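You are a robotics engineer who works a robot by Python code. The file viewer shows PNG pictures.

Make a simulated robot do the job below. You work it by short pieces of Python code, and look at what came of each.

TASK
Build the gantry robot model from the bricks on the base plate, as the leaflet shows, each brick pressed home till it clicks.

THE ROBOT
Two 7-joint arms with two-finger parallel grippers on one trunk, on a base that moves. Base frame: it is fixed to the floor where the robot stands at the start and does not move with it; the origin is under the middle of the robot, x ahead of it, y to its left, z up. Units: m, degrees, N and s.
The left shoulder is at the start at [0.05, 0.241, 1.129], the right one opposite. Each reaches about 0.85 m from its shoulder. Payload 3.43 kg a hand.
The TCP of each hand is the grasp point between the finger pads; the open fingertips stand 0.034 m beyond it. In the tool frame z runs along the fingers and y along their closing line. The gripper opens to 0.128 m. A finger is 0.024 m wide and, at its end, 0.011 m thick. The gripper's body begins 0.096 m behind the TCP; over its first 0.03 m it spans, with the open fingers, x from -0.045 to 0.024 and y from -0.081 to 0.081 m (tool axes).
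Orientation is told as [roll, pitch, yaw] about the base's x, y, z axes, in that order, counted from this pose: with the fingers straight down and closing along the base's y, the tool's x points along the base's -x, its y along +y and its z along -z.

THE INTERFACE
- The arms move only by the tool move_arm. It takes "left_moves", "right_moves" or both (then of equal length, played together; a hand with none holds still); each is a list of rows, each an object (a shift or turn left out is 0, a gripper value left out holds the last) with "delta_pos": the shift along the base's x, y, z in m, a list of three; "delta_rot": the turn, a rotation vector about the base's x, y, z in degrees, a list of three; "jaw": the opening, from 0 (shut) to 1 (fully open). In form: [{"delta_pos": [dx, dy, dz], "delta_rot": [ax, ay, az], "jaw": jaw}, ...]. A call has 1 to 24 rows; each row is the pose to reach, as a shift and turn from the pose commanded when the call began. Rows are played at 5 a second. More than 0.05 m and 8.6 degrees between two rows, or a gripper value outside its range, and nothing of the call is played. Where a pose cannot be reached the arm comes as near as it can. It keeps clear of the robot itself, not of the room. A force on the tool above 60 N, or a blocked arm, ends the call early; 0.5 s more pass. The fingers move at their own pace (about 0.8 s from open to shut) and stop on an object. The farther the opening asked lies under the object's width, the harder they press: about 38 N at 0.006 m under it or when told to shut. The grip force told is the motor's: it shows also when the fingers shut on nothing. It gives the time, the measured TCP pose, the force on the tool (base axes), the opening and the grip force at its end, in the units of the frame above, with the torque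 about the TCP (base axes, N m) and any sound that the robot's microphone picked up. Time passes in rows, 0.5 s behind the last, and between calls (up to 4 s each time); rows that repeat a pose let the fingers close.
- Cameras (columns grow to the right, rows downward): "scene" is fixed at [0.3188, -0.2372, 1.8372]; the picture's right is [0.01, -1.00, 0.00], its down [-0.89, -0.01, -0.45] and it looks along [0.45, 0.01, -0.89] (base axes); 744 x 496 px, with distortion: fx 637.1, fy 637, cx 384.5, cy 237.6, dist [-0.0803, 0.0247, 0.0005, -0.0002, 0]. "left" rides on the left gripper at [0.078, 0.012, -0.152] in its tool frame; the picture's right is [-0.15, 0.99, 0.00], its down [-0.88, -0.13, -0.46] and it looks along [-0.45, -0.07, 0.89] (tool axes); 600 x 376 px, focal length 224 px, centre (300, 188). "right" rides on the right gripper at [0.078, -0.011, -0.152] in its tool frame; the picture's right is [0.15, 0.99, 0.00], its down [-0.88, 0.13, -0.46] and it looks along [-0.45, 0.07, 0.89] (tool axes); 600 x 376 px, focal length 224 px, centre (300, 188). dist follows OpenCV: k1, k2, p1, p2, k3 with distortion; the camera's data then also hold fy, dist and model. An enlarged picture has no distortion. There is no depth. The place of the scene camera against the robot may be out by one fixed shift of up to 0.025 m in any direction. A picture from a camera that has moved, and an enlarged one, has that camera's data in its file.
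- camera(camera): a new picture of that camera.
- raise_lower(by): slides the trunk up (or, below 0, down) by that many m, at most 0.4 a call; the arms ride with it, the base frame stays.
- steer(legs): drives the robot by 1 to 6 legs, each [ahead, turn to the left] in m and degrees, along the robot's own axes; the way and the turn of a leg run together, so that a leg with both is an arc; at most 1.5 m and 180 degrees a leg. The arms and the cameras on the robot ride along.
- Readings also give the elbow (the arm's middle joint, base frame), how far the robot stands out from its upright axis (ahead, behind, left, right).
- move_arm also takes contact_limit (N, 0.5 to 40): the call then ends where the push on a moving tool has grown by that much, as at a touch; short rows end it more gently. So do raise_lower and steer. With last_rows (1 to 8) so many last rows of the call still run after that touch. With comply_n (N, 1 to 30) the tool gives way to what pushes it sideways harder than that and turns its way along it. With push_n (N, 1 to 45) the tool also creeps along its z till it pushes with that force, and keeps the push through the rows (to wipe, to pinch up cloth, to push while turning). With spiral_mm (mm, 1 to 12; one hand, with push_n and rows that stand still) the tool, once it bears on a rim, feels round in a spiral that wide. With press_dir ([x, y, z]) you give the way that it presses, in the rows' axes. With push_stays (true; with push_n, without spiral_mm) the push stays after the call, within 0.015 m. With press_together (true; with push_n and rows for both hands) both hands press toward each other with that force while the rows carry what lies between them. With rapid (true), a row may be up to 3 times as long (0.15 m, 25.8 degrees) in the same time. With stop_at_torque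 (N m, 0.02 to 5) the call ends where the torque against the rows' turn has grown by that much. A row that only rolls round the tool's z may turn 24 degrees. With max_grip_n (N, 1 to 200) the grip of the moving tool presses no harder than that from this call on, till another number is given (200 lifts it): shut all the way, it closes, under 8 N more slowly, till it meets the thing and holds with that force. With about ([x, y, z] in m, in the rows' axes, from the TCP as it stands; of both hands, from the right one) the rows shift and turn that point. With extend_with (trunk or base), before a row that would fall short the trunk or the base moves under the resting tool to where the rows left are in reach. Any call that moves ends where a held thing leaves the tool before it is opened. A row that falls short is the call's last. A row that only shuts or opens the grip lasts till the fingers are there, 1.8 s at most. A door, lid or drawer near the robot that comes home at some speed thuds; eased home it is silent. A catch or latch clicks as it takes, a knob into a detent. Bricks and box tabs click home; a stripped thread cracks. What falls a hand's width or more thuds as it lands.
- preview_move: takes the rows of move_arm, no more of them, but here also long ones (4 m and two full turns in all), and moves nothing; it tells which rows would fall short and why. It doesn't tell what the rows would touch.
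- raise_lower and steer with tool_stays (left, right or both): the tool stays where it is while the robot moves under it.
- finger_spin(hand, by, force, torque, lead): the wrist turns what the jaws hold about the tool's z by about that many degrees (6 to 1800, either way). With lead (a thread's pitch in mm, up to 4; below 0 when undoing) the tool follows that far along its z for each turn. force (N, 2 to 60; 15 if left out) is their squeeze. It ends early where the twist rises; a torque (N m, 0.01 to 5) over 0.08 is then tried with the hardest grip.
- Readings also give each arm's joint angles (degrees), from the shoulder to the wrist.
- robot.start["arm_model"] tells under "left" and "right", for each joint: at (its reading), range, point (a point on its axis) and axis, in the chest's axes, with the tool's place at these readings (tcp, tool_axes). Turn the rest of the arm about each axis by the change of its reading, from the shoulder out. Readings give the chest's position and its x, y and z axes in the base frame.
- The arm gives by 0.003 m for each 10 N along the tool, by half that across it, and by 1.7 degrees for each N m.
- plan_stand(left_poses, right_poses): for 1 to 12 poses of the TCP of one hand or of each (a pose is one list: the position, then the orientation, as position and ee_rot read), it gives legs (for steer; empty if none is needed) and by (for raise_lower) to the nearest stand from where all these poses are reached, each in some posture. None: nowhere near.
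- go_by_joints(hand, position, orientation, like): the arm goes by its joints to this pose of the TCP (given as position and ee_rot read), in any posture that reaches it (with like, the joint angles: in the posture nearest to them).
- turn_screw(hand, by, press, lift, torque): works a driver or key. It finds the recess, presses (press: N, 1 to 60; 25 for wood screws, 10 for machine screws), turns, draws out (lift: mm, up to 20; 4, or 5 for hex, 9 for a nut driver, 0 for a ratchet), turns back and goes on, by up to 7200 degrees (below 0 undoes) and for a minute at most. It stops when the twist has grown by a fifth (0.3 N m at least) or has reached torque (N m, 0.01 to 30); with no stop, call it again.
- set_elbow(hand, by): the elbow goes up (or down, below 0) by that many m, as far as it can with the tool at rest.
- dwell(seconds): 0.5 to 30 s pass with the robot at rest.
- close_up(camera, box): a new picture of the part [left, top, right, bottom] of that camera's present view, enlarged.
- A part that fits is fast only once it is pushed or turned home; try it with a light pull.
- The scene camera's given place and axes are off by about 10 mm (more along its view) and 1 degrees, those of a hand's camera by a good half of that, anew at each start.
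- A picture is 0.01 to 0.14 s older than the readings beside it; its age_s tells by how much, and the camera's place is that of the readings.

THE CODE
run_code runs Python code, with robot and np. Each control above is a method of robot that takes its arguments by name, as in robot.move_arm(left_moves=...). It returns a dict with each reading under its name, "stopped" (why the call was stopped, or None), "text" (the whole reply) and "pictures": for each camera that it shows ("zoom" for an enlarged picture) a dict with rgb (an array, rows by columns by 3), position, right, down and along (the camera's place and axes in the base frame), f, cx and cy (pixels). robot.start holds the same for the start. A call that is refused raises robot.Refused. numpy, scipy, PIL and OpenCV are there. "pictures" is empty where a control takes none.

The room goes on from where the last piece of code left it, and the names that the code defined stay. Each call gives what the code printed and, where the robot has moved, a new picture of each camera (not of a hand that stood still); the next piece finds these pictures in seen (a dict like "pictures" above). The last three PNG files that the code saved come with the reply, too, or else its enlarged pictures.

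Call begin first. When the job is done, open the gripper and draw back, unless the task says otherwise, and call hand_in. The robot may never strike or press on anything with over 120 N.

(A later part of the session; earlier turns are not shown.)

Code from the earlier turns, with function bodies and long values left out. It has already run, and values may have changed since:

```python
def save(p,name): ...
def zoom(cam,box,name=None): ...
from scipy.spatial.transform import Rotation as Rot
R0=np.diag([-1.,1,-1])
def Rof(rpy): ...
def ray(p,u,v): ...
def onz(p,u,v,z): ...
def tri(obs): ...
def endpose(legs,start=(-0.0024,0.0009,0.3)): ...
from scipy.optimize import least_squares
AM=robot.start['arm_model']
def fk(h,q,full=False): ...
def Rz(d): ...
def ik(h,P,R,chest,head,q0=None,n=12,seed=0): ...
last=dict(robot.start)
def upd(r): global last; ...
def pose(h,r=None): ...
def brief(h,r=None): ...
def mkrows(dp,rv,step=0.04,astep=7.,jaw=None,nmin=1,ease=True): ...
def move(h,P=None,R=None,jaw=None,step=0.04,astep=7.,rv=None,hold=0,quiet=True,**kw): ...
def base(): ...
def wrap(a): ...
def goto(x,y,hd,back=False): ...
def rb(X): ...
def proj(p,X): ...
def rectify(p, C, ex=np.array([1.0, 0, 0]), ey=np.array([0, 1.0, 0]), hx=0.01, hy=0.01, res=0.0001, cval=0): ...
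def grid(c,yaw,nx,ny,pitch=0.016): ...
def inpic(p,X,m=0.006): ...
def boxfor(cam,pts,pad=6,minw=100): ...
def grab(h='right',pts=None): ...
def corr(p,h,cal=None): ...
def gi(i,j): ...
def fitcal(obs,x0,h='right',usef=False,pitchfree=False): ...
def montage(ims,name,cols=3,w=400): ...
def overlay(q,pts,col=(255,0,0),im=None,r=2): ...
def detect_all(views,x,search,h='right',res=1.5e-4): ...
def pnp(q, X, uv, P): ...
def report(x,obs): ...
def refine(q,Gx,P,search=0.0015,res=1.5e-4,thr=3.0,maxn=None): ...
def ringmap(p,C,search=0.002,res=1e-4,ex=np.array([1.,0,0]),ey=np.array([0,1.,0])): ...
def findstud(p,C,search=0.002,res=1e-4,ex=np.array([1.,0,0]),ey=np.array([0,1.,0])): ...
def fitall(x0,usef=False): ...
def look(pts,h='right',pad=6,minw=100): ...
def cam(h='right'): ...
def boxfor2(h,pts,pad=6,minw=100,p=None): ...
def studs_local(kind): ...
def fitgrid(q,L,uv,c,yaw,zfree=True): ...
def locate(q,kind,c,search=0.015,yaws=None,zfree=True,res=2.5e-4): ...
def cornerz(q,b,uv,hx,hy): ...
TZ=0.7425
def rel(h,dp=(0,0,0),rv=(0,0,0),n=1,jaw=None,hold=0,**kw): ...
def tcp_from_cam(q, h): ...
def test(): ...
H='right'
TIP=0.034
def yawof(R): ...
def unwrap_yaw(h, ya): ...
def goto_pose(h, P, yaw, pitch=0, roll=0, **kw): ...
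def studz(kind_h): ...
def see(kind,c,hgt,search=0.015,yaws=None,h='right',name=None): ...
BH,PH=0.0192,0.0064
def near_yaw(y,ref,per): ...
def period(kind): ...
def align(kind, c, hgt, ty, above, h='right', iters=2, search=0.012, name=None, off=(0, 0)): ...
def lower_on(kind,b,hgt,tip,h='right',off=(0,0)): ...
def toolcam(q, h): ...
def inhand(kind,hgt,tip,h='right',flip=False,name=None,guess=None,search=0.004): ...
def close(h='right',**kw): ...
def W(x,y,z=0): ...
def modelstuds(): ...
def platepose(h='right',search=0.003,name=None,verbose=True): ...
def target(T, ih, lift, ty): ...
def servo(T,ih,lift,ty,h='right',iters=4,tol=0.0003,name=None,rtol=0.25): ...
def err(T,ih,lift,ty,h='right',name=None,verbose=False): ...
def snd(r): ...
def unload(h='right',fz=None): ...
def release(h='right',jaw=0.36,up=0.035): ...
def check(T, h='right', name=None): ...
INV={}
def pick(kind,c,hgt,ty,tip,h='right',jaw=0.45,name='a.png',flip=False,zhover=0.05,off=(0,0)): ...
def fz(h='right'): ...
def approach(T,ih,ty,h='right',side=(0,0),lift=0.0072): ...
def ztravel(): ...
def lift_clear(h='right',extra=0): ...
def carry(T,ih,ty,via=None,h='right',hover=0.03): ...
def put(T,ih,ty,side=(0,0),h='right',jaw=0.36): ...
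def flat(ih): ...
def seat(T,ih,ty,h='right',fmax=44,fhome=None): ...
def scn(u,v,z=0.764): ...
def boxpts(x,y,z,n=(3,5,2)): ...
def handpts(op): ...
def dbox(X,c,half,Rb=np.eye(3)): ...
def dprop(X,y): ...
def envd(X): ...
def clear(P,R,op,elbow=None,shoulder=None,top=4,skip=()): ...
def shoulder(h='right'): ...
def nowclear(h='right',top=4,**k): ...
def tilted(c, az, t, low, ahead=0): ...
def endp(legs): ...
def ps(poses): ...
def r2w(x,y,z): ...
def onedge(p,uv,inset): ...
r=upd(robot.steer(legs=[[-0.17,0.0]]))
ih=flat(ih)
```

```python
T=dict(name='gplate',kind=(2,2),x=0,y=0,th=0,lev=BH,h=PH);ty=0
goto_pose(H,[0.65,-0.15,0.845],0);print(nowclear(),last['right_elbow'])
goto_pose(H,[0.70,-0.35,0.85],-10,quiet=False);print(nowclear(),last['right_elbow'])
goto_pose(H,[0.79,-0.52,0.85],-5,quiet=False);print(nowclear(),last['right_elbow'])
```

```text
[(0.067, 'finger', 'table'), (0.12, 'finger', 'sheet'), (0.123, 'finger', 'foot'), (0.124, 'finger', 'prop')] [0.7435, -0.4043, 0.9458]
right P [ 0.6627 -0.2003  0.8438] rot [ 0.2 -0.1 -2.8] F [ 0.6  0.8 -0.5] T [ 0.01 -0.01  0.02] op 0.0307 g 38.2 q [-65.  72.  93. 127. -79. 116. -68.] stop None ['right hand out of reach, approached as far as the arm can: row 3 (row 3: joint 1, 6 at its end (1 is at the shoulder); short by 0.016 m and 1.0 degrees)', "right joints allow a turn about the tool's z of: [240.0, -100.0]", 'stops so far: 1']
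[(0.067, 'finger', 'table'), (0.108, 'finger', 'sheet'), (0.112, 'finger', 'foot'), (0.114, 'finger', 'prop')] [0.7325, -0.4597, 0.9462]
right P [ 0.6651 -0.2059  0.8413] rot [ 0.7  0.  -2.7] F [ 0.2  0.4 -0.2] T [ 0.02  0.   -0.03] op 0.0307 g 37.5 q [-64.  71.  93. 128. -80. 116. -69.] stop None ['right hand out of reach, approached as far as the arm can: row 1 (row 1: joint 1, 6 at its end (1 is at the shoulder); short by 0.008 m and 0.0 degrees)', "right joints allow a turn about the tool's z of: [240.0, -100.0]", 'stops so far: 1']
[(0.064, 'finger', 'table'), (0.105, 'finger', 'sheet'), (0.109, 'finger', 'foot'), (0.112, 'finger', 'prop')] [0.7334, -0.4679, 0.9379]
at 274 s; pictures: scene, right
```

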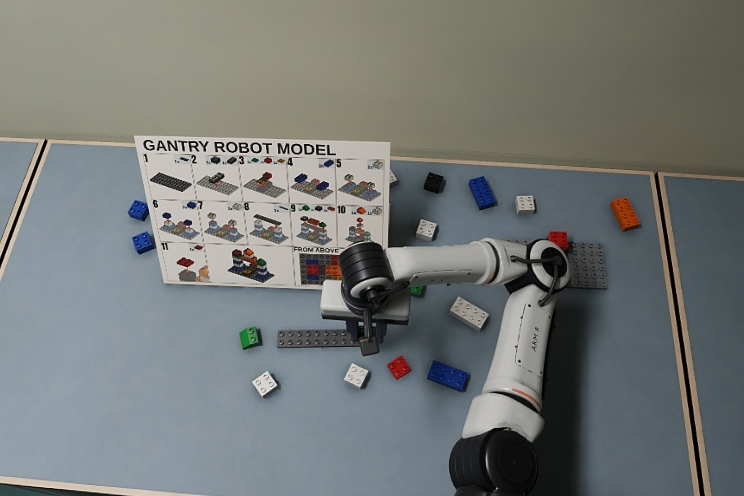

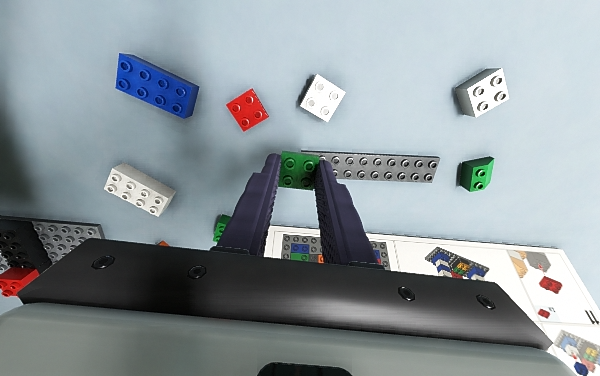

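```python
def chest():
    return np.array(last['chest position']),base()[2]
def ik1(P,R,q0,q1=None,h='right'):
    ch,hd=chest();Rc=Rz(hd);Pl=Rc.T@(np.array(P)-ch);Rl=Rc.T@R;lo,hi=np.array(AM[h]['range']).T
    def f(q):
        p,r=fk(h,q);return np.r_[(p-Pl)*100,Rot.from_matrix(r@Rl.T).as_rotvec()*30,(q-q0)*1e-4,0 if q1 is None else (q[0]-q1)*0.1]
    r=least_squares(f,np.clip(q0,lo+.5,hi-.5),bounds=(lo,hi),max_nfev=80)
    return r.x,np.linalg.norm(r.fun[:6])
def wfk(q,h='right'):
    ch,hd=chest();Rc=Rz(hd);p,r,pts=fk(h,q,True);return Rc@p+ch,Rc@r,Rc@pts[3]+ch
def scan(P,R,op=0.03):
    ch,hd=chest();o=ik('right',P,R,ch,hd,n=14,seed=1);seen_=[]
    for m,q,e in sorted(o,key=lambda a:-a[0]):
        if any(np.abs(q-s).max()<20 for s in seen_): continue
        seen_.append(q);print('  ',m,q,e,clear(P,R,op,e,shoulder(),top=2,skip=[('finger','table'),('finger','model')]))
P,R=pose(H);print('now');scan(P,R)
print('plate');scan([0.838,-0.555,0.83],Rof([0,0,-1]))
print('drag');scan([1.015,-0.095,0.775],Rof([52,0,0]),0)
print('white');scan(*tilted(INV['whiteHid']['c'],60,45,0.003),0.06)
print('black');scan([1.008,-0.322,0.81],Rof([0,0,-19]))
print('stage');scan([0.70,-0.62,0.80],Rof([0,0,-45]))
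```

```text
now
   16 [ 45. 128. -43. 128. 116. -81. 100.] [ 0.683 -0.507  1.113] [(0.105, 'finger', 'sheet'), (0.109, 'finger', 'foot')]
   16 [ 51. 125. -45. 128. -66.  85. -78.] [ 0.693 -0.508  1.09 ] [(0.105, 'finger', 'sheet'), (0.109, 'finger', 'foot')]
   12 [ 142.  -11.  107.  128. -132.  -60.   -6.] [ 0.398 -0.186  1.215] [(0.105, 'finger', 'sheet'), (0.109, 'finger', 'foot')]
   9 [ 108.  -14.   81.  128. -111.  -90.  -24.] [ 0.389 -0.089  1.071] [(0.105, 'finger', 'sheet'), (0.109, 'finger', 'foot')]
   7 [ 163.   -2.  122.  128.   22.   47. -161.] [ 0.445 -0.282  1.269] [(0.105, 'finger', 'sheet'), (0.109, 'finger', 'foot')]
plate
   29 [131.  58.  57.  93.  70.  86. 113.] [ 0.71  -0.284  1.081] [(0.134, 'rail', 'model'), (0.158, 'elbow', 'sheet')]
   27 [ 128.   59.   58.   93. -108.  -88.  -68.] [ 0.713 -0.282  1.071] [(0.134, 'rail', 'model'), (0.15, 'elbow', 'sheet')]
   20 [ -35.  127. -125.   93. -120.  -77.  -63.] [ 0.693 -0.298  1.126] [(0.134, 'rail', 'model'), (0.161, 'wrist', 'model')]
   13 [ -21.  134. -125.   93.   48.   68.  124.] [ 0.672 -0.326  1.167] [(0.134, 'rail', 'model'), (0.161, 'wrist', 'model')]
drag
   31 [ -35.  105.  -46.   37. -132.  -66.  -12.] [ 0.739 -0.34   1.023] [(0.007, 'j6', 'wall'), (0.019, 'fore', 'sheet')]
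   30 [104.  64. 117.  37. -74. -84. -16.] [ 0.724 -0.271  0.996] [(-0.008, 'fore', 'sheet'), (0.007, 'j6', 'wall')]
   29 [ 15.  67.  57.  37.  66. -86.  19.] [ 0.727 -0.352  0.873] [(0.007, 'j6', 'wall'), (0.02, 'wrist', 'wall')]
   23 [ 86.  61. 105.  37. -47. -92. -12.] [ 0.718 -0.255  0.961] [(-0.016, 'fore', 'sheet'), (0.007, 'j6', 'wall')]
   13 [ -11.   73.   47.   37.  -80.   75. -159.] [ 0.736 -0.39   0.899] [(0.007, 'j6', 'wall'), (0.02, 'wrist', 'wall')]
   3 [-30. 104. -45.  37.  42.  65. 169.] [ 0.74  -0.347  1.021] [(0.007, 'j6', 'wall'), (0.02, 'wrist', 'wall')]
white
   42 [ 128.   52.   95.   81.  106.   73. -114.] [ 0.694 -0.247  1.081] [(0.011, 'finger', 'foot'), (0.025, 'finger', 'wall')]
   39 [123.  51.  96.  81. -71. -76.  67.] [ 0.694 -0.238  1.069] [(0.011, 'finger', 'foot'), (0.025, 'finger', 'wall')]
   33 [ -33.   48.   86.   81. -114.   80.  -30.] [ 0.675 -0.492  0.813] [(0.008, 'elbow', 'table'), (0.01, 'upper', 'table')]
   21 [ -11.  126.  -87.   81. -104.  -47.   65.] [ 0.697 -0.356  1.14 ] [(0.011, 'finger', 'foot'), (0.025, 'finger', 'wall')]
   21 [ 33. 126. -92.  81.  22.  27. -86.] [ 0.694 -0.479  1.115] [(0.011, 'finger', 'foot'), (0.025, 'finger', 'wall')]
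   19 [ 88. 128. -95.  81. 113. -42. 150.] [ 0.685 -0.565  0.98 ] [(0.011, 'finger', 'foot'), (0.025, 'finger', 'wall')]
   18 [ 98. 129. -96.  81. -77.  48. -27.] [ 0.683 -0.566  0.947] [(0.011, 'finger', 'foot'), (0.025, 'finger', 'wall')]
   10 [  19.   47.   90.   81.   22. -105.  125.] [ 0.675 -0.324  0.787] [(-0.018, 'elbow', 'table'), (-0.016, 'upper', 'table')]
black
   31 [  29.  112.  -62.   44.  -54.   84. -137.] [ 0.728 -0.429  1.066] [(0.006, 'rail', 'wall'), (0.009, 'body', 'wall')]
   26 [ 44. 109. -61.  44. 110. -89.  46.] [ 0.732 -0.441  1.042] [(0.006, 'rail', 'wall'), (0.009, 'body', 'wall')]
   24 [ 114.   59.   81.   44. -106.  -91.    3.] [ 0.714 -0.26   1.035] [(0.006, 'rail', 'wall'), (0.009, 'body', 'wall')]
   23 [ -43.  122.  -88.   44. -138.  -80.   10.] [ 0.711 -0.289  1.082] [(0.006, 'rail', 'wall'), (0.009, 'body', 'wall')]
   6 [ 145.   59.   96.   44.   31.   78. -166.] [ 0.712 -0.304  1.093] [(0.006, 'rail', 'wall'), (0.009, 'body', 'wall')]
   0 [ -25.   78.   80.   44.   39. -115.   39.] [ 0.741 -0.405  0.934] [(0.006, 'rail', 'wall'), (0.009, 'body', 'wall')]
stage
   29 [134.  67.  47. 115.  75.  85. 126.] [ 0.728 -0.321  1.058] [(0.125, 'rail', 'model'), (0.143, 'elbow', 'sheet')]
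   28 [ 142.   64.   43.  115. -108.  -80.  -53.] [ 0.72  -0.324  1.083] [(0.125, 'rail', 'model'), (0.153, 'rail', 'table')]
   15 [ 91.  75.  77. 115.  85. 100. 123.] [ 0.74  -0.327  0.981] [(0.102, 'elbow', 'sheet'), (0.104, 'upper', 'sheet')]
   10 [ -38.  116. -137.  115. -108.  -80.  -53.] [ 0.72  -0.324  1.082] [(0.125, 'rail', 'model'), (0.153, 'rail', 'table')]
   6 [ -27.  122. -141.  115.   66.   72.  130.] [ 0.705 -0.331  1.119] [(0.125, 'rail', 'model'), (0.153, 'rail', 'table')]
at 274 s; pictures: none, as the robot has not moved
```

```python
def setdown(xy,yaw,tip,h='right',jaw=0.42,up=0.05):
    goto_pose(h,[xy[0],xy[1],pose(h)[0][2]],yaw,hold=1)
    goto_pose(h,[xy[0],xy[1],TZ+TIP+tip+0.005],yaw,step=0.012,hold=1,quiet=False)
    assert np.linalg.norm(pose(h)[0][:2]-xy)<0.005
    r=rel(h,[0,0,-0.008],n=12,contact_limit=2.5);brief(h)
    r=rel(h,jaw=jaw,hold=2);print(snd(r));r=rel(h,[0,0,up],n=6,hold=1)
goto_pose(H,[0.62,-0.11,0.825],-5,quiet=False)
setdown([0.59,-0.105],-5,0.0012)
INV['gplate']=see((2,2),[0.59,-0.105],PH,name='a.png');print(nowclear())
```

```text
right P [ 0.6188 -0.1105  0.8255] rot [-0.1  0.4 -5. ] F [ 1.1 -0.5  1. ] T [ 0.   -0.04  0.  ] op 0.0307 g 38.1 q [-56.  90.  73. 120. -81. 104. -56.] stop None ["right joints allow a turn about the tool's z of: [220.0, -110.0]", 'stops so far: 1']
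right P [ 0.5886 -0.1038  0.7836] rot [ 0.   0.2 -4.9] F [ 0.7 -0.7 -0.6] T [-0.01  0.    0.01] op 0.0307 g 38.1 q [-59.  92.  66. 124. -84.  95. -50.] stop None ["right joints allow a turn about the tool's z of: [220.0, -120.0]", 'stops so far: 1']
right P [ 0.5901 -0.1045  0.7763] rot [ 0.   0.2 -4.9] F [-0.3 -0.4 -0.7] T [ 0.01 -0.01 -0.01] op 0.0307 g 38.4 q [-59.  92.  66. 124. -85.  94. -50.] stop stopped in row 12 (right hand): the force on the tool changed by as much as was asked; the commanded pose now lies on the row's line, as far along as the tool got ["right joints allow a turn about the tool's z of: [220.0, -120.0]", 'stops so far: 1', "stopped in row 12 (right hand): the force on the tool changed by as much as was asked; the commanded pose now lies on the row's line, as far along as the tool got"]
[]
(2, 2) c [ 0.589  -0.1032  0.7536] yaw -4.63 rms 0.011 [5.3, 5.3, 4.8, 4.6]
[(0.051, 'finger', 'table'), (0.125, 'elbow', 'sheet'), (0.127, 'upper', 'sheet'), (0.141, 'fore', 'sheet')]
at 284 s; pictures: scene, right, a.png
```

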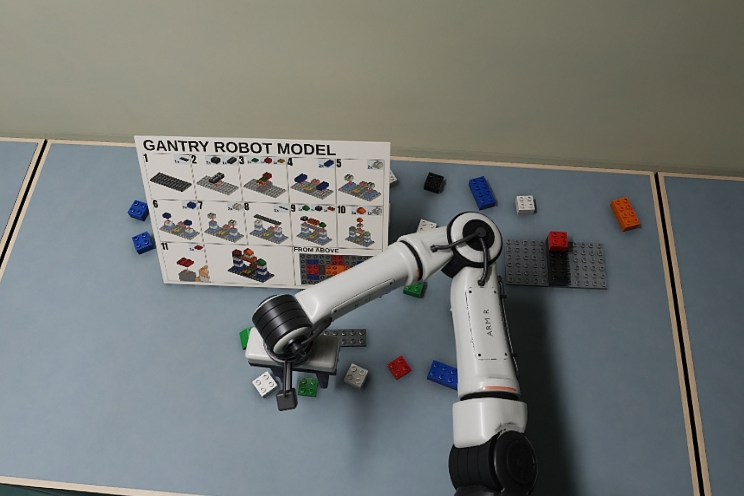

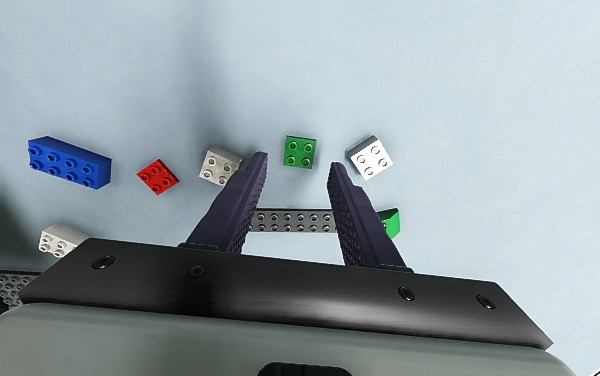

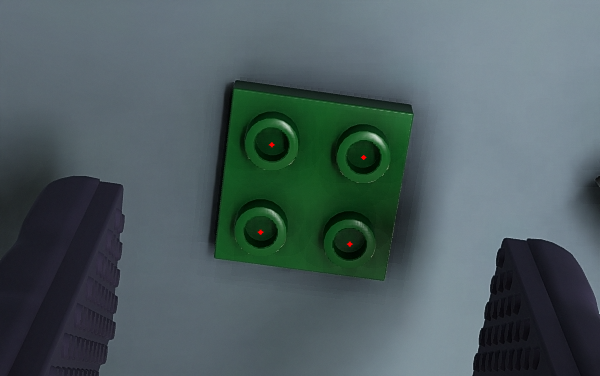

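```python
def simj(q0,q1,op):
    worst=[]
    for s in np.linspace(0,1,15):
        p,r,e=wfk(q0+(q1-q0)*s);c=clear(p,r,op,e,shoulder(),top=1)[0];worst.append((c,np.round(p,3)))
    return min(worst,key=lambda a:a[0][0]),np.array([w[1] for w in worst]).min(0),np.array([w[1] for w in worst]).max(0)
goto_pose(H,[0.60,-0.11,0.87],-5,quiet=False)
qn=np.array(last['right_joint angles']);P,R=pose(H);print(wfk(qn)[0],P)
Pt=np.array([0.62,-0.14,0.88])
for j1 in (20,35,50):
    q,e=ik1(Pt,R,np.array([j1,115,-30,120,-70,90,-65.]),j1);print(np.round(q),round(e,3),wfk(q)[2],simj(qn,q,0.057))
```

```text
right P [ 0.5997 -0.1116  0.8702] rot [ 0.  -0.1 -5.4] F [ 0.   0.3 -0.6] T [0. 0. 0.] op 0.0537 g 0.1 q [-48.  95.  72. 120. -75. 109. -50.] stop None ["right joints allow a turn about the tool's z of: [220.0, -120.0]", 'stops so far: 1']
[ 0.5989 -0.1088  0.8705] [ 0.5997 -0.1116  0.8702]
[ 20. 126. -14. 121. -56.  81. -68.] 0.0 [ 0.687  -0.4307  1.1521] (((0.09, 'finger', 'table'), array([ 0.564, -0.101,  0.868])), array([ 0.564, -0.14 ,  0.868]), array([ 0.62, -0.1 ,  0.88]))
[ 35. 100. -12. 121. -70. 105. -56.] 0.0 [ 0.7398 -0.4017  1.0297] (((0.094, 'finger', 'table'), array([ 0.599, -0.109,  0.87 ])), array([ 0.599, -0.14 ,  0.87 ]), array([ 0.62 , -0.109,  0.881]))
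[ 50.  94. -23. 121. -73. 111. -54.] 0.0 [ 0.7438 -0.3888  1.0017] (((0.094, 'finger', 'table'), array([ 0.599, -0.109,  0.87 ])), array([ 0.599, -0.14 ,  0.87 ]), array([ 0.62 , -0.109,  0.881]))
at 285 s; pictures: scene, right
```

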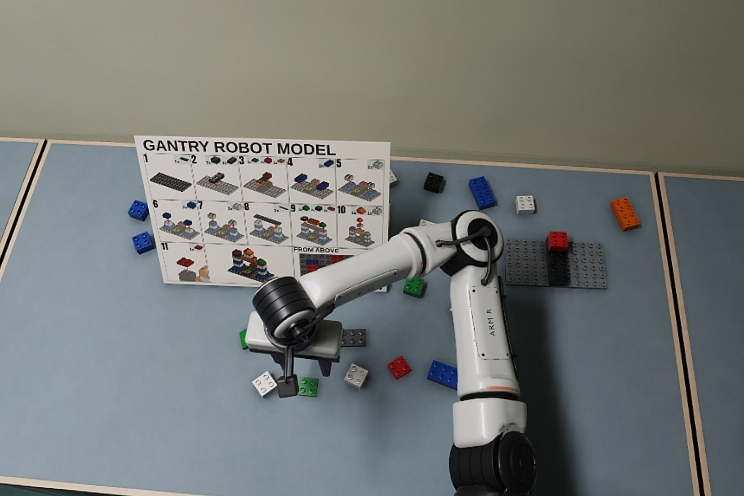

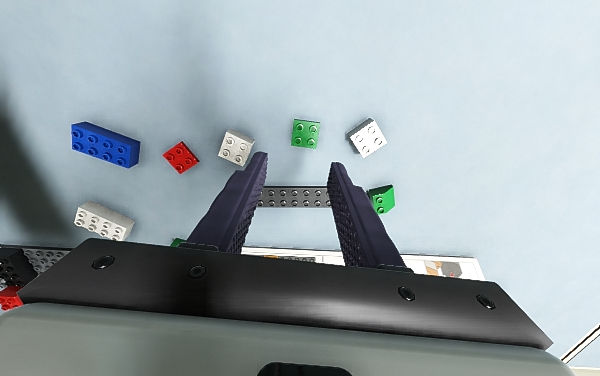

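```python
from scipy.spatial.transform import Slerp
def rpy(R): return [float(a) for a in Rot.from_matrix(R@R0).as_euler('xyz',degrees=True)]
def safe_to(P,R,h='right',jaw=None,seg=0.05,aseg=14,minc=0.012,skip=(),verbose=True,**kw):
    if np.shape(R)==(3,): R=Rof(R)
    P=np.array(P,float);P0,Rc=pose(h);ang=np.linalg.norm(Rot.from_matrix(R@Rc.T).as_rotvec(degrees=True))
    n=int(max(1,np.ceil(np.linalg.norm(P-P0)/seg),np.ceil(ang/aseg)));sl_=Slerp([0,1],Rot.from_matrix([Rc,R]));op=max(last[h+'_opening'],0 if jaw is None else jaw*0.128)
    pre=min(clear(P0+(P-P0)*s,sl_(s).as_matrix(),op,top=1,skip=skip)[0] for s in np.linspace(0.05,1,20))
    assert pre[0]>minc,('hand path too tight',pre)
    worst=(9,)
    for k in range(1,n+1):
        r=move(h,P=P0+(P-P0)*k/n,R=sl_(k/n).as_matrix(),jaw=jaw,step=0.018,astep=5,hold=1 if k==n else 0,**kw)
        arm=[c for c in nowclear(h,top=60,skip=skip) if c[1] in('fore','elbow','upper')][0];worst=min(worst,arm)
        if r['stopped'] or 'out of reach' in r['text'] or arm[0]<minc:
            brief(h);print(arm,last[h+'_elbow']);raise Exception('halted at %d/%d'%(k,n))
    if verbose: print('at',pose(h)[0],last[h+'_ee_rot'],'q',np.round(last[h+'_joint angles']),'elbow',last[h+'_elbow'],'hand',pre,'arm',worst)
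r=upd(robot.go_by_joints(hand=H,position=[0.62,-0.14,0.88],orientation=[0,0,-5],like=[30,115,-17,121,-63,92,-63]));brief(H);print(last['right_elbow'])
safe_to([0.70,-0.28,0.86],[0,0,-15])
safe_to([0.80,-0.38,0.85],[0,0,-30])
```

```text
right P [ 0.6199 -0.1391  0.8795] rot [ 0.1  0.  -5.1] F [-0.4 -0.3  0.5] T [ 0.01  0.01 -0.03] op 0.0537 g 0.1 q [ 25. 112.  -9. 121. -64.  94. -61.] stop None ['stops so far: 1']
[0.7251, -0.423, 1.0887]
at [ 0.6993 -0.2789  0.8612] [0.2, -0.1, -14.8] q [ 63. 137. -55. 127. -65.  90. -81.] elbow [0.6504, -0.5779, 1.089] hand (0.077, 'finger', 'sheet') arm (0.176, 'upper', 'table')
at [ 0.8006 -0.3814  0.8504] [-0.2, 0.1, -30.0] q [ 71. 146. -70. 110. -72.  93. -94.] elbow [0.615, -0.6193, 1.0672] hand (0.061, 'finger', 'sheet') arm (0.153, 'fore', 'sheet')
at 298 s; pictures: scene, right
```

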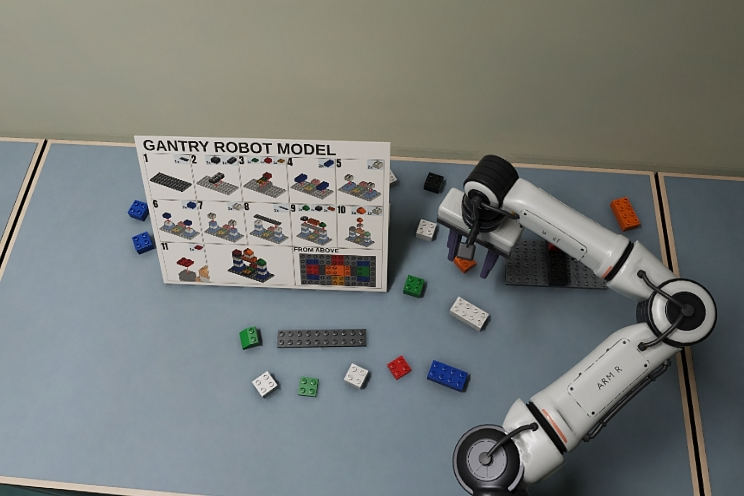

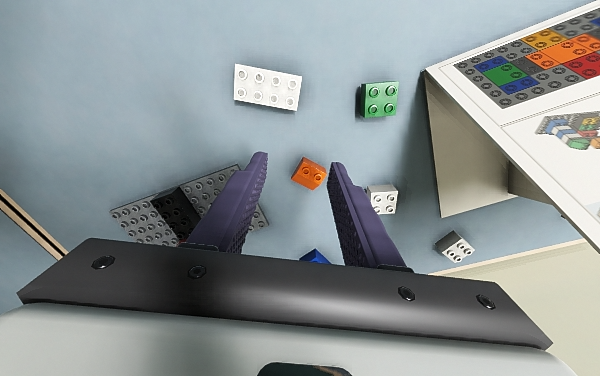

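```python
safe_to([0.95,-0.37,0.83],[0,0,-19.4],jaw=0.45)
safe_to([1.005,-0.324,0.818],[0,0,-19.4],minc=0.004,contact_limit=8);print(nowclear(top=8))
```

```text
at [ 0.9492 -0.3716  0.8317] [0.4, 0.0, -19.3] q [  68.  124.  -72.   70.  -78.   93. -124.] elbow [0.6975, -0.5346, 1.0449] hand (0.05, 'rail', 'sheet') arm (0.084, 'fore', 'wall')
at [ 1.0041 -0.3222  0.8177] [0.3, 0.2, -19.3] q [  60.  107.  -62.   46.  -82.   95. -132.] elbow [0.7331, -0.4537, 1.0268] hand (0.008, 'rail', 'wall') arm (0.031, 'fore', 'wall')
[(0.009, 'rail', 'wall'), (0.012, 'body', 'wall'), (0.016, 'j6', 'wall'), (0.028, 'wrist', 'wall'), (0.031, 'fore', 'wall'), (0.036, 'cam', 'sheet'), (0.041, 'finger', 'table'), (0.048, 'finger', 'wall')]
at 307 s; pictures: scene, right
```

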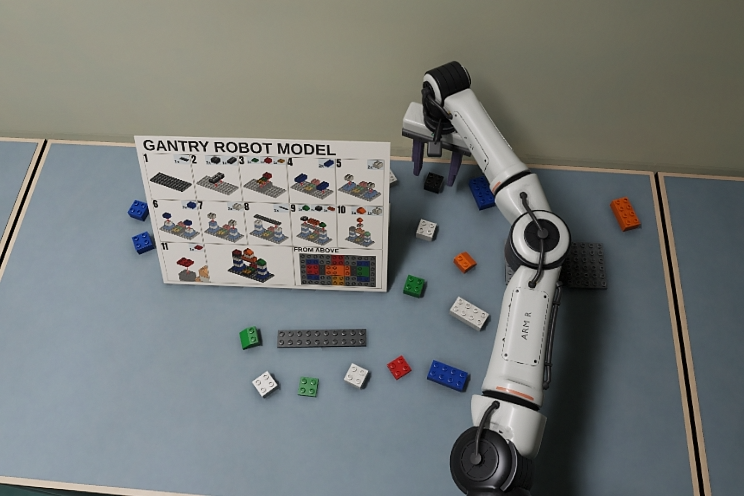

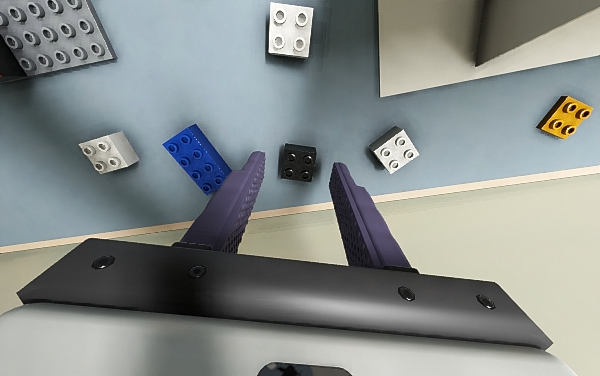

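```python
INV['whiteHid']=see((2,2),[1.015,-0.228],BH)
INV['yplate']=see((2,2),[1.015,-0.062],PH)
wq=cam();print('foot corner',onz(wq,380,96,TZ+0.002),'prop',onz(wq,476,66,TZ+0.003))
ih=pick((2,2),[1.007,-0.323],BH,-19.4,0.007,zhover=0.04)
safe_to([0.97,-0.42,0.835],[0,0,-19],minc=0.004)
safe_to([0.945,-0.60,0.835],[0,0,-30])
setdown([0.945,-0.60],-30,0.007)
INV['black22']=see((2,2),[0.945,-0.60],BH,name='b.png')
```

```text
(2, 2) c [ 1.014  -0.228   0.7653] yaw 29.58 rms 0.005 [5.5, 5.5, 5.2, 5.1]
(2, 2) c [ 1.0163 -0.063   0.7525] yaw -30.75 rms 0.011 [4.7, 4.8, 4.9, 4.9]
foot corner [ 0.9618 -0.2369  0.7445] prop [ 0.9532 -0.1537  0.7455]
right P [ 1.0079 -0.3232  0.8175] rot [ -0.1   0.1 -19.9] F [0.3 0.5 0.7] T [-0.03 -0.03  0.01] op 0.0576 g 0.0 q [  59.  106.  -61.   44.  -83.   95. -132.] stop None ["right joints allow a turn about the tool's z of: [300.0, -40.0]", 'stops so far: 1']
(2, 2) c [ 1.0086 -0.3241  0.7677] yaw -19.5 rms 0.028 [4.9, 4.4, 4.6, 4.7]
  dp [ 2.1  0.  -8.5] rv [ 0.18 -0.05  0.3 ]
(2, 2) c [ 1.0088 -0.323   0.7673] yaw -19.39 rms 0.019 [4.9, 4.6, 4.7, 4.8]
  down [  0.   -0.3 -24.7]
right P [ 1.0111 -0.3249  0.7847] rot [ -0.1   0.  -19.5] F [ 0.4 -0.5  0.4] T [ 0.05 -0.01 -0.02] op 0.0576 g 0.1 q [  61.  106.  -70.   44.  -79.   90. -133.] stop None ["right joints allow a turn about the tool's z of: [310.0, -40.0]", 'stops so far: 1']
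(2, 2) c [ 1.0089 -0.3235  0.7657] yaw -19.34 rms 0.027 [5.1, 4.6, 4.9, 5.1]
  tips over table mm 7.93 centre off [-1.3  1.1]
right P [ 1.0111 -0.3249  0.7847] rot [ -0.1   0.  -19.5] F [0.7 0.  0. ] T [-0.03  0.02  0.01] op 0.0305 g 38.3 q [  61.  106.  -70.   44.  -79.   90. -133.] stop None ["right joints allow a turn about the tool's z of: [310.0, -40.0]", 'stops so far: 1']
right P [ 1.0097 -0.3242  0.8343] rot [ -0.1   0.  -19.5] F [-0.4 -0.4 -0.4] T [0.   0.   0.02] op 0.0305 g 37.9 q [  60.  105.  -55.   42.  -89.   99. -133.] stop None ["right joints allow a turn about the tool's z of: [300.0, -30.0]", 'stops so far: 1']
in hand mm [ -0.96   0.09 -18.29] rot [ 0.32 -0.73  0.01] rms 0.012 n 4
at [ 0.9718 -0.4207  0.8341] [-0.3, 0.1, -18.9] q [  69.  124.  -74.   61.  -80.   95. -134.] elbow [0.6986, -0.5377, 1.0439] hand (0.005, 'rail', 'wall') arm (0.038, 'fore', 'wall')
at [ 0.9432 -0.5999  0.8339] [-0.2, 0.0, -29.9] q [  76.  139.  -81.   54.  -81.   96. -146.] elbow [0.6425, -0.6026, 1.0359] hand (0.038, 'rail', 'wall') arm (0.065, 'fore', 'wall')
right P [ 0.9451 -0.5991  0.7889] rot [  0.   -0.2 -29.8] F [0.3 0.1 0.7] T [ 0.01 -0.01  0.01] op 0.0305 g 37.7 q [  81.  139.  -87.   57.  -82.   91. -145.] stop None ["right joints allow a turn about the tool's z of: [320.0, -20.0]", 'stops so far: 1']
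right P [ 0.9445 -0.5986  0.7836] rot [  0.   -0.2 -29.8] F [-0.2 -0.5  0.5] T [-0.03  0.01  0.03] op 0.0305 g 37.6 q [  81.  139.  -88.   57.  -83.   91. -144.] stop stopped in row 11 (right hand): the force on the tool changed by as much as was asked; the commanded pose now lies on the row's line, as far along as the tool got ["right joints allow a turn about the tool's z of: [320.0, -20.0]", 'stops so far: 1', "stopped in row 11 (right hand): the force on the tool changed by as much as was asked; the commanded pose now lies on the row's line, as far along as the tool got"]
[]
(2, 2) c [ 0.9441 -0.5966  0.7652] yaw -29.68 rms 0.031 [4.9, 4.5, 4.8, 4.6]
at 331 s; pictures: scene, right, a.png, b.png
```

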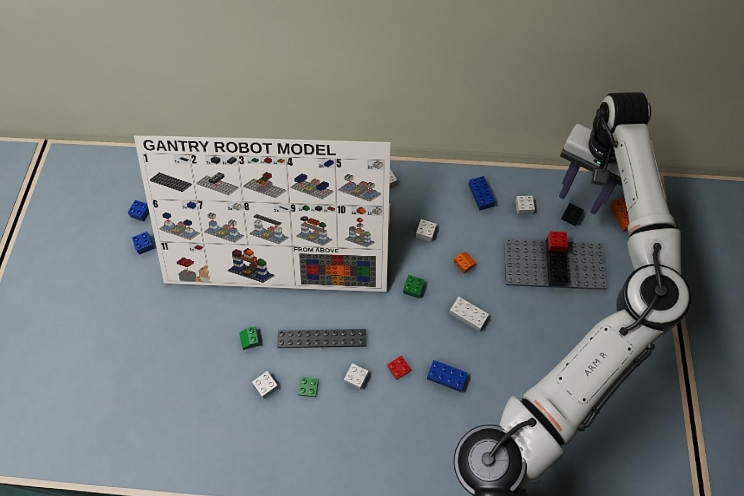

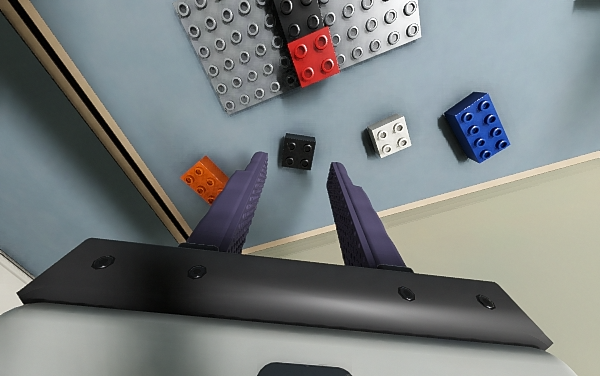

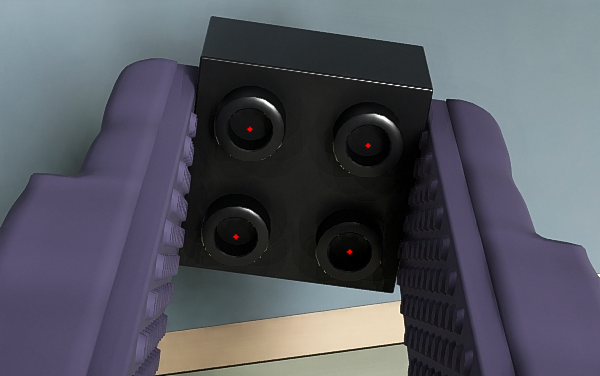

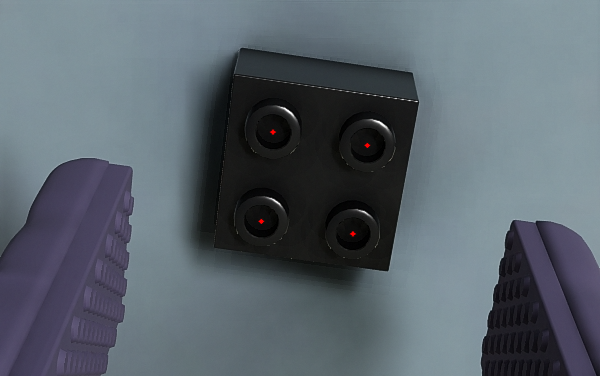

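```python
qn=np.array(last['right_joint angles'])
def elbow_for(P,R,up=0.05):
    # the elbow the arm tends to take: outward (toward -y), a little above the shoulder-wrist line
    s=shoulder();w=np.array(P)+R@[0,0,-0.236];d=np.linalg.norm(w-s);u=(w-s)/d;a=(0.3107**2-0.3007**2+d*d)/(2*d);rr=np.sqrt(max(0.3107**2-a*a,0))
    o=np.cross(u,[0,0,1]);o/=np.linalg.norm(o);v=np.cross(o,u)
    return s+a*u+rr*(o*np.cos(np.radians(20))+v*np.sin(np.radians(20))),d
c=INV['whiteHid']['c']
for az in (30,38,45,52,60):
    for t in (25,35,45):
        P,R=tilted(c,az,t,0.003,0.0);e,d=elbow_for(P,R)
        sk=[('finger','table'),('finger','foot')]
        print(az,t,round(d,3),clear(P,R,0.06,e,top=2,skip=sk),clear(P+[0,0,0.03],R,0.06,e+[0,0,0.02],top=1,skip=sk))
```

```text
30 25 0.501 [(-0.02, 'j6', 'sheet'), (-0.006, 'wrist', 'sheet')] [(-0.017, 'j6', 'sheet')]
30 35 0.461 [(-0.0, 'body', 'sheet'), (0.001, 'j6', 'sheet')] [(-0.001, 'body', 'sheet')]
30 45 0.428 [(0.001, 'body', 'sheet'), (0.015, 'cam', 'sheet')] [(-0.002, 'body', 'sheet')]
38 25 0.507 [(-0.007, 'j6', 'sheet'), (0.007, 'wrist', 'sheet')] [(-0.005, 'j6', 'sheet')]
38 35 0.47 [(0.012, 'body', 'sheet'), (0.017, 'j6', 'sheet')] [(0.001, 'body', 'sheet')]
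38 45 0.439 [(0.01, 'body', 'sheet'), (0.023, 'cam', 'sheet')] [(0.001, 'body', 'sheet')]
45 25 0.514 [(0.004, 'j6', 'sheet'), (0.017, 'wrist', 'sheet')] [(0.006, 'body', 'sheet')]
45 35 0.48 [(0.02, 'body', 'sheet'), (0.026, 'finger', 'wall')] [(0.007, 'body', 'sheet')]
45 45 0.453 [(0.021, 'body', 'sheet'), (0.028, 'finger', 'wall')] [(0.014, 'body', 'sheet')]
52 25 0.522 [(0.015, 'j6', 'sheet'), (0.017, 'rail', 'wall')] [(0.014, 'body', 'sheet')]
52 35 0.492 [(0.025, 'body', 'sheet'), (0.025, 'finger', 'wall')] [(0.012, 'body', 'sheet')]
52 45 0.469 [(0.027, 'finger', 'wall'), (0.036, 'body', 'sheet')] [(0.023, 'rail', 'sheet')]
60 25 0.532 [(0.008, 'rail', 'wall'), (0.022, 'body', 'wall')] [(0.008, 'rail', 'wall')]
60 35 0.508 [(0.019, 'rail', 'wall'), (0.024, 'finger', 'wall')] [(0.019, 'rail', 'wall')]
60 45 0.49 [(0.026, 'finger', 'wall'), (0.029, 'rail', 'wall')] [(0.026, 'finger', 'wall')]
at 331 s; pictures: none, as the robot has not moved
```

```python
sk=[('finger','table'),('finger','foot')]
safe_to([0.91,-0.45,0.85],[0,10,-80],jaw=0.47)
Pw,Rw=tilted(c,50,45,0.003,0.0)
safe_to([0.94,-0.36,0.83],Rw)
safe_to(Pw+[0,-0.03,0.035],Rw,contact_limit=6)
safe_to(Pw+[0,0,0.028],Rw,contact_limit=6);print(nowclear(top=6))
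b=see((2,2),c,BH,name='a.png')
```

```text
at [ 0.9089 -0.4495  0.8503] [0.1, 9.6, -79.8] q [ 73. 140. -77.  77. -69.  92. -73.] elbow [0.6408, -0.6043, 1.0514] hand (0.016, 'finger', 'model') arm (0.083, 'fore', 'wall')
right P [ 0.9404 -0.3586  0.8308] rot [   0.2   44.8 -130. ] F [-0.6 -0.5  0.7] T [ 0.    0.   -0.01] op 0.0609 g 0.1 q [ 135.  147.  -76.  103. -110.   90.  -19.] stop None ["right joints allow a turn about the tool's z of: [200.0, -150.0]", 'stops so far: 1']
(0.001, 'elbow', 'table') [0.6139, -0.5672, 0.8051]
Traceback (most recent call last):
  File "code74", line 5, in <module>
    safe_to([0.94,-0.36,0.83],Rw)
    ~~~~~~~^^^^^^^^^^^^^^^^^^^^^^
  File "code70", line 15, in safe_to
    brief(h);print(arm,last[h+'_elbow']);raise Exception('halted at %d/%d'%(k,n))
                                         ^^^^^^^^^^^^^^^^^^^^^^^^^^^^^^^^^^^^^^^^
Exception: halted at 5/5
at 343 s; pictures: scene, right
```

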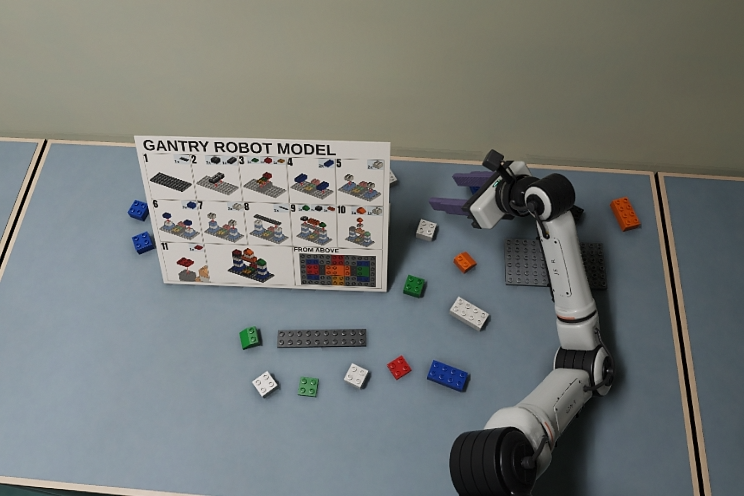

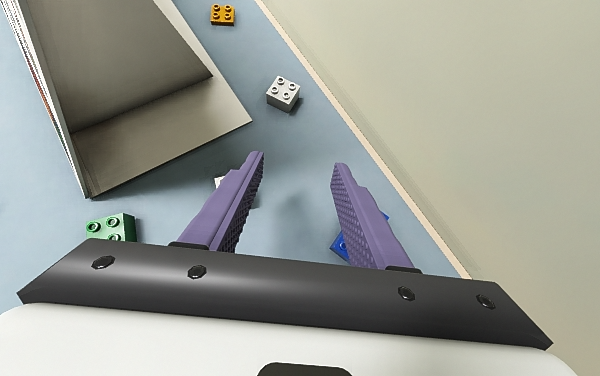

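```python
print(last['chest position'],last['chest axes'])
r=upd(robot.set_elbow(hand=H,by=0.2));brief(H);print(last['right_elbow'],nowclear())
r=rel(H,[0,0.005,0],n=1);print(last['right_elbow'],np.round(last['right_joint angles']))
r=rel(H,[0,0.005,0],n=3);print(last['right_elbow'],np.round(last['right_joint angles']))
r=rel(H,[0,0.0,0],n=3);print(last['right_elbow'],np.round(last['right_joint angles']))
```

```text
[0.1927, -0.4241, 0.9784] [[0.0332, 0.9994, 0.0], [-0.9994, 0.0332, 0.0], [0.0, 0.0, 1.0]]
right P [ 0.9403 -0.3584  0.8308] rot [   0.2   44.8 -130. ] F [-0.3 -1.1 -0.6] T [-0.03 -0.03  0.02] op 0.0609 g 0.1 q [ 135.  147.  -76.  103. -110.   90.  -19.] stop None ['right hand out of reach, approached as far as the arm can: row 1', 'stops so far: 1']
[0.6171, -0.5693, 0.8089] [(0.004, 'elbow', 'table'), (0.006, 'upper', 'table'), (0.021, 'fore', 'table'), (0.056, 'finger', 'table')]
[0.6155, -0.569, 0.8073] [ 135.  146.  -76.  103. -110.   89.  -18.]
[0.6155, -0.5666, 0.8097] [ 135.  146.  -77.  104. -110.   89.  -17.]
[0.6194, -0.5681, 0.8101] [ 135.  146.  -77.  104. -110.   89.  -17.]
at 346 s; pictures: scene, right
```

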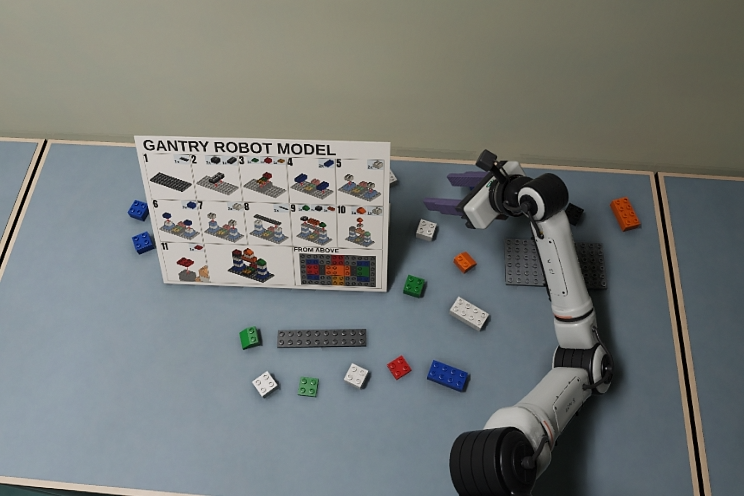

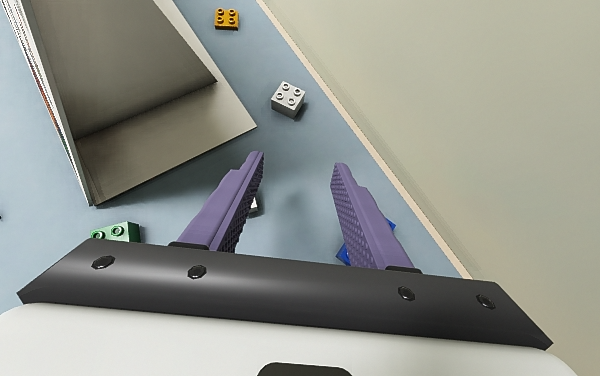

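```python
for k in range(3):
    r=rel(H,[0.015,0.015,0.003],n=2,contact_limit=6);print(r['stopped'],last['right_elbow'],np.round(last['right_joint angles']),nowclear(top=2))
    if last['right_elbow'][2]<0.803: break
r=upd(robot.set_elbow(hand=H,by=0.2));brief(H);print(last['right_elbow'],nowclear())
```

```text
None [0.6342, -0.5562, 0.8177] [ 136.  143.  -79.  100. -112.   88.  -17.] [(0.013, 'elbow', 'table'), (0.015, 'upper', 'table')]
None [0.645, -0.5485, 0.8244] [ 135.  140.  -81.   97. -112.   86.  -16.] [(0.02, 'elbow', 'table'), (0.022, 'upper', 'table')]
None [0.6603, -0.5406, 0.8336] [ 135.  136.  -82.   94. -113.   85.  -16.] [(0.029, 'elbow', 'table'), (0.031, 'upper', 'table')]
right P [ 0.9846 -0.3035  0.8406] rot [   0.1   44.9 -130. ] F [-0.1  0.1  0.2] T [0.01 0.01 0.02] op 0.0609 g 0.0 q [ 77. 141. -86.  94. -70.  41. -14.] stop None ['stops so far: 1']
[0.6391, -0.6126, 1.0306] [(0.044, 'finger', 'wall'), (0.051, 'rail', 'sheet'), (0.063, 'rail', 'wall'), (0.065, 'finger', 'table')]
at 352 s; pictures: scene, right
```

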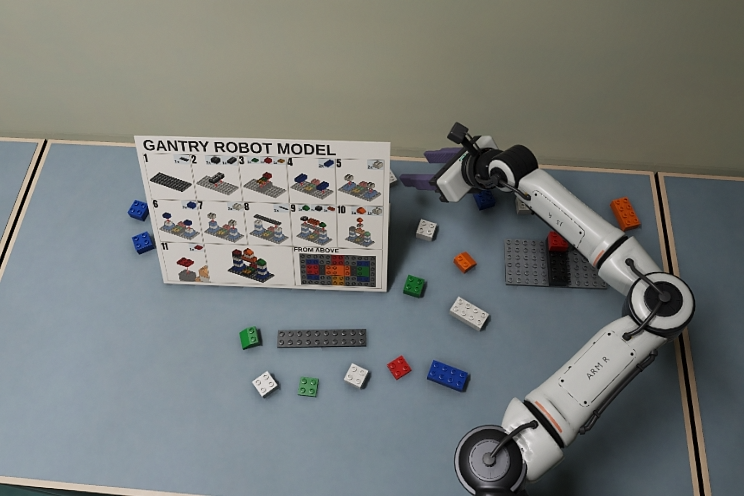

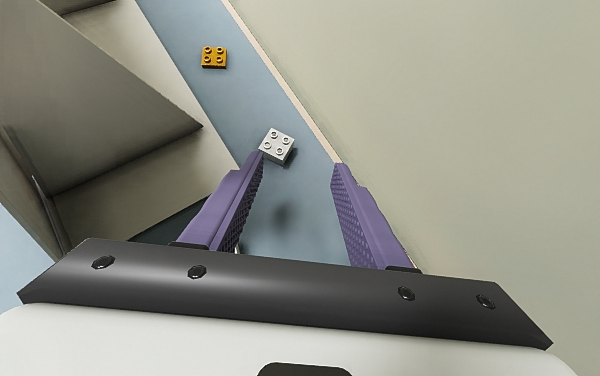

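```python
def keep_elbow(h='right',zmin=0.92,zto=1.01):
    if last[h+'_elbow'][2]<zmin:
        upd(robot.set_elbow(hand=h,by=float(zto-last[h+'_elbow'][2])));print('  elbow raised to',last[h+'_elbow'])
def safe_to(P,R,h='right',jaw=None,seg=0.03,aseg=10,minc=0.012,skip=(),verbose=True,zmin=0.92,**kw):
    if np.shape(R)==(3,): R=Rof(R)
    P=np.array(P,float);P0,Rc=pose(h);ang=np.linalg.norm(Rot.from_matrix(R@Rc.T).as_rotvec(degrees=True))
    n=int(max(1,np.ceil(np.linalg.norm(P-P0)/seg),np.ceil(ang/aseg)));sl_=Slerp([0,1],Rot.from_matrix([Rc,R]));op=max(last[h+'_opening'],0 if jaw is None else jaw*0.128)
    pre=min(clear(P0+(P-P0)*s,sl_(s).as_matrix(),op,top=1,skip=skip)[0] for s in np.linspace(0.05,1,20))
    assert pre[0]>minc,('hand path too tight',pre)
    worst=(9,)
    for k in range(1,n+1):
        r=move(h,P=P0+(P-P0)*k/n,R=sl_(k/n).as_matrix(),jaw=jaw,step=0.018,astep=5,hold=1 if k==n else 0,**kw)
        arm=[c for c in nowclear(h,top=60,skip=skip) if c[1] in('fore','elbow','upper')][0];worst=min(worst,arm)
        if r['stopped'] or 'out of reach' in r['text'] or arm[0]<minc:
            brief(h);print(arm,last[h+'_elbow']);raise Exception('halted at %d/%d'%(k,n))
        keep_elbow(h,zmin)
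    if verbose: print('at',pose(h)[0],last[h+'_ee_rot'],'q',np.round(last[h+'_joint angles']),'elbow',last[h+'_elbow'],'hand',pre,'arm',worst)
safe_to(Pw+[0,-0.02,0.032],Rw,contact_limit=6)
safe_to(Pw+[0,0,0.028],Rw,contact_limit=6);print(nowclear(top=6))
b=see((2,2),c,BH,name='a.png')
```

```text
at [ 1.0035 -0.2599  0.8088] [0.1, 45.0, -130.0] q [ 76. 133. -90.  89. -73.  35. -10.] elbow [0.6684, -0.5795, 1.0248] hand (0.026, 'finger', 'wall') arm (0.102, 'fore', 'sheet')
at [ 1.0056 -0.2403  0.8083] [0.2, 45.0, -130.0] q [ 73. 130. -89.  89. -74.  34.  -7.] elbow [0.678, -0.565, 1.0313] hand (0.022, 'rail', 'sheet') arm (0.083, 'fore', 'sheet')
[(0.022, 'rail', 'sheet'), (0.023, 'body', 'sheet'), (0.025, 'cam', 'sheet'), (0.025, 'finger', 'wall'), (0.033, 'finger', 'table'), (0.034, 'finger', 'foot')]
(2, 2) c [ 1.0142 -0.2295  0.7674] yaw 29.48 rms 0.011 [5.5, 5.4, 5.2, 5.1]
at 356 s; pictures: scene, right, a.png
```

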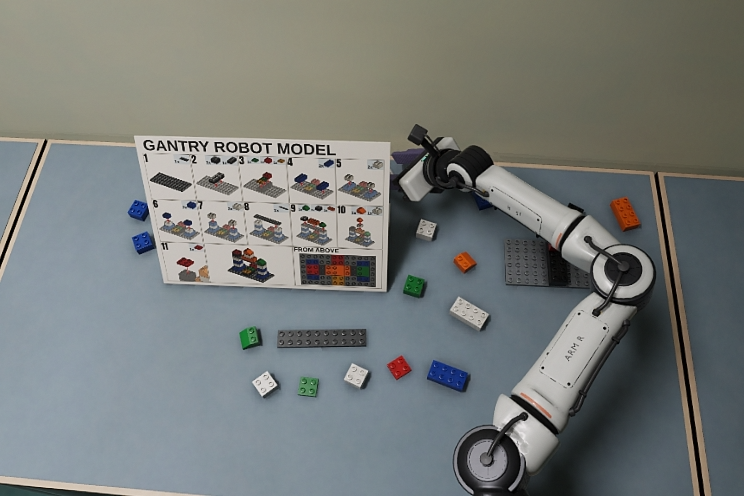

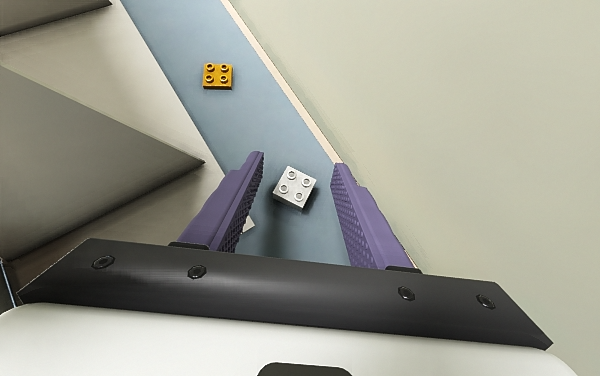

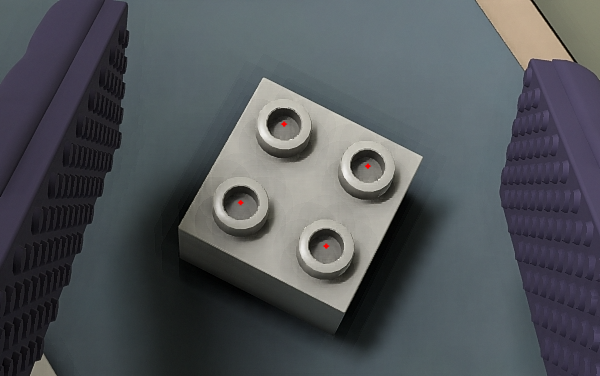

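```python
Pc,Rc=tcp_from_cam(b['q'],H);Pg,_=tilted(b['c'],50,45,0.003+b['c'][2]-0.7662,0.0);d=Pg-Pc;print(d)
r=rel(H,d,n=8,hold=1,contact_limit=5);brief(H);print(nowclear(),last['right_elbow'])
rel(H,jaw=0.36,hold=1);r=rel(H,jaw=0.0,hold=6,max_grip_n=10);brief(H)
q=look([c+[0,0,-0.005]],minw=100);save(q,'a.png')
```

```text
[-0.0001 -0.0001 -0.0292]
right P [ 1.0053 -0.2407  0.7768] rot [   0.2   45.  -129.9] F [ 0.4  0.3 -0.1] T [0.   0.   0.03] op 0.0609 g 0.1 q [ 74. 129. -94.  89. -74.  29.  -7.] stop None ["right joints allow a turn about the tool's z of: [280.0, -160.0]", 'stops so far: 1']
[(0.002, 'finger', 'table'), (0.015, 'finger', 'foot'), (0.025, 'finger', 'wall'), (0.033, 'body', 'sheet')] [0.6812, -0.5626, 1.0232]
right P [ 1.0032 -0.2415  0.7756] rot [  -0.2   45.4 -130.2] F [0.1 0.5 0.3] T [-0.03 -0.01 -0.05] op 0.0397 g 8.3 q [ 75. 129. -94.  89. -74.  29.  -8.] stop None ["right joints allow a turn about the tool's z of: [280.0, -160.0]", 'stops so far: 1']
at 361 s; pictures: scene, right, a.png
```

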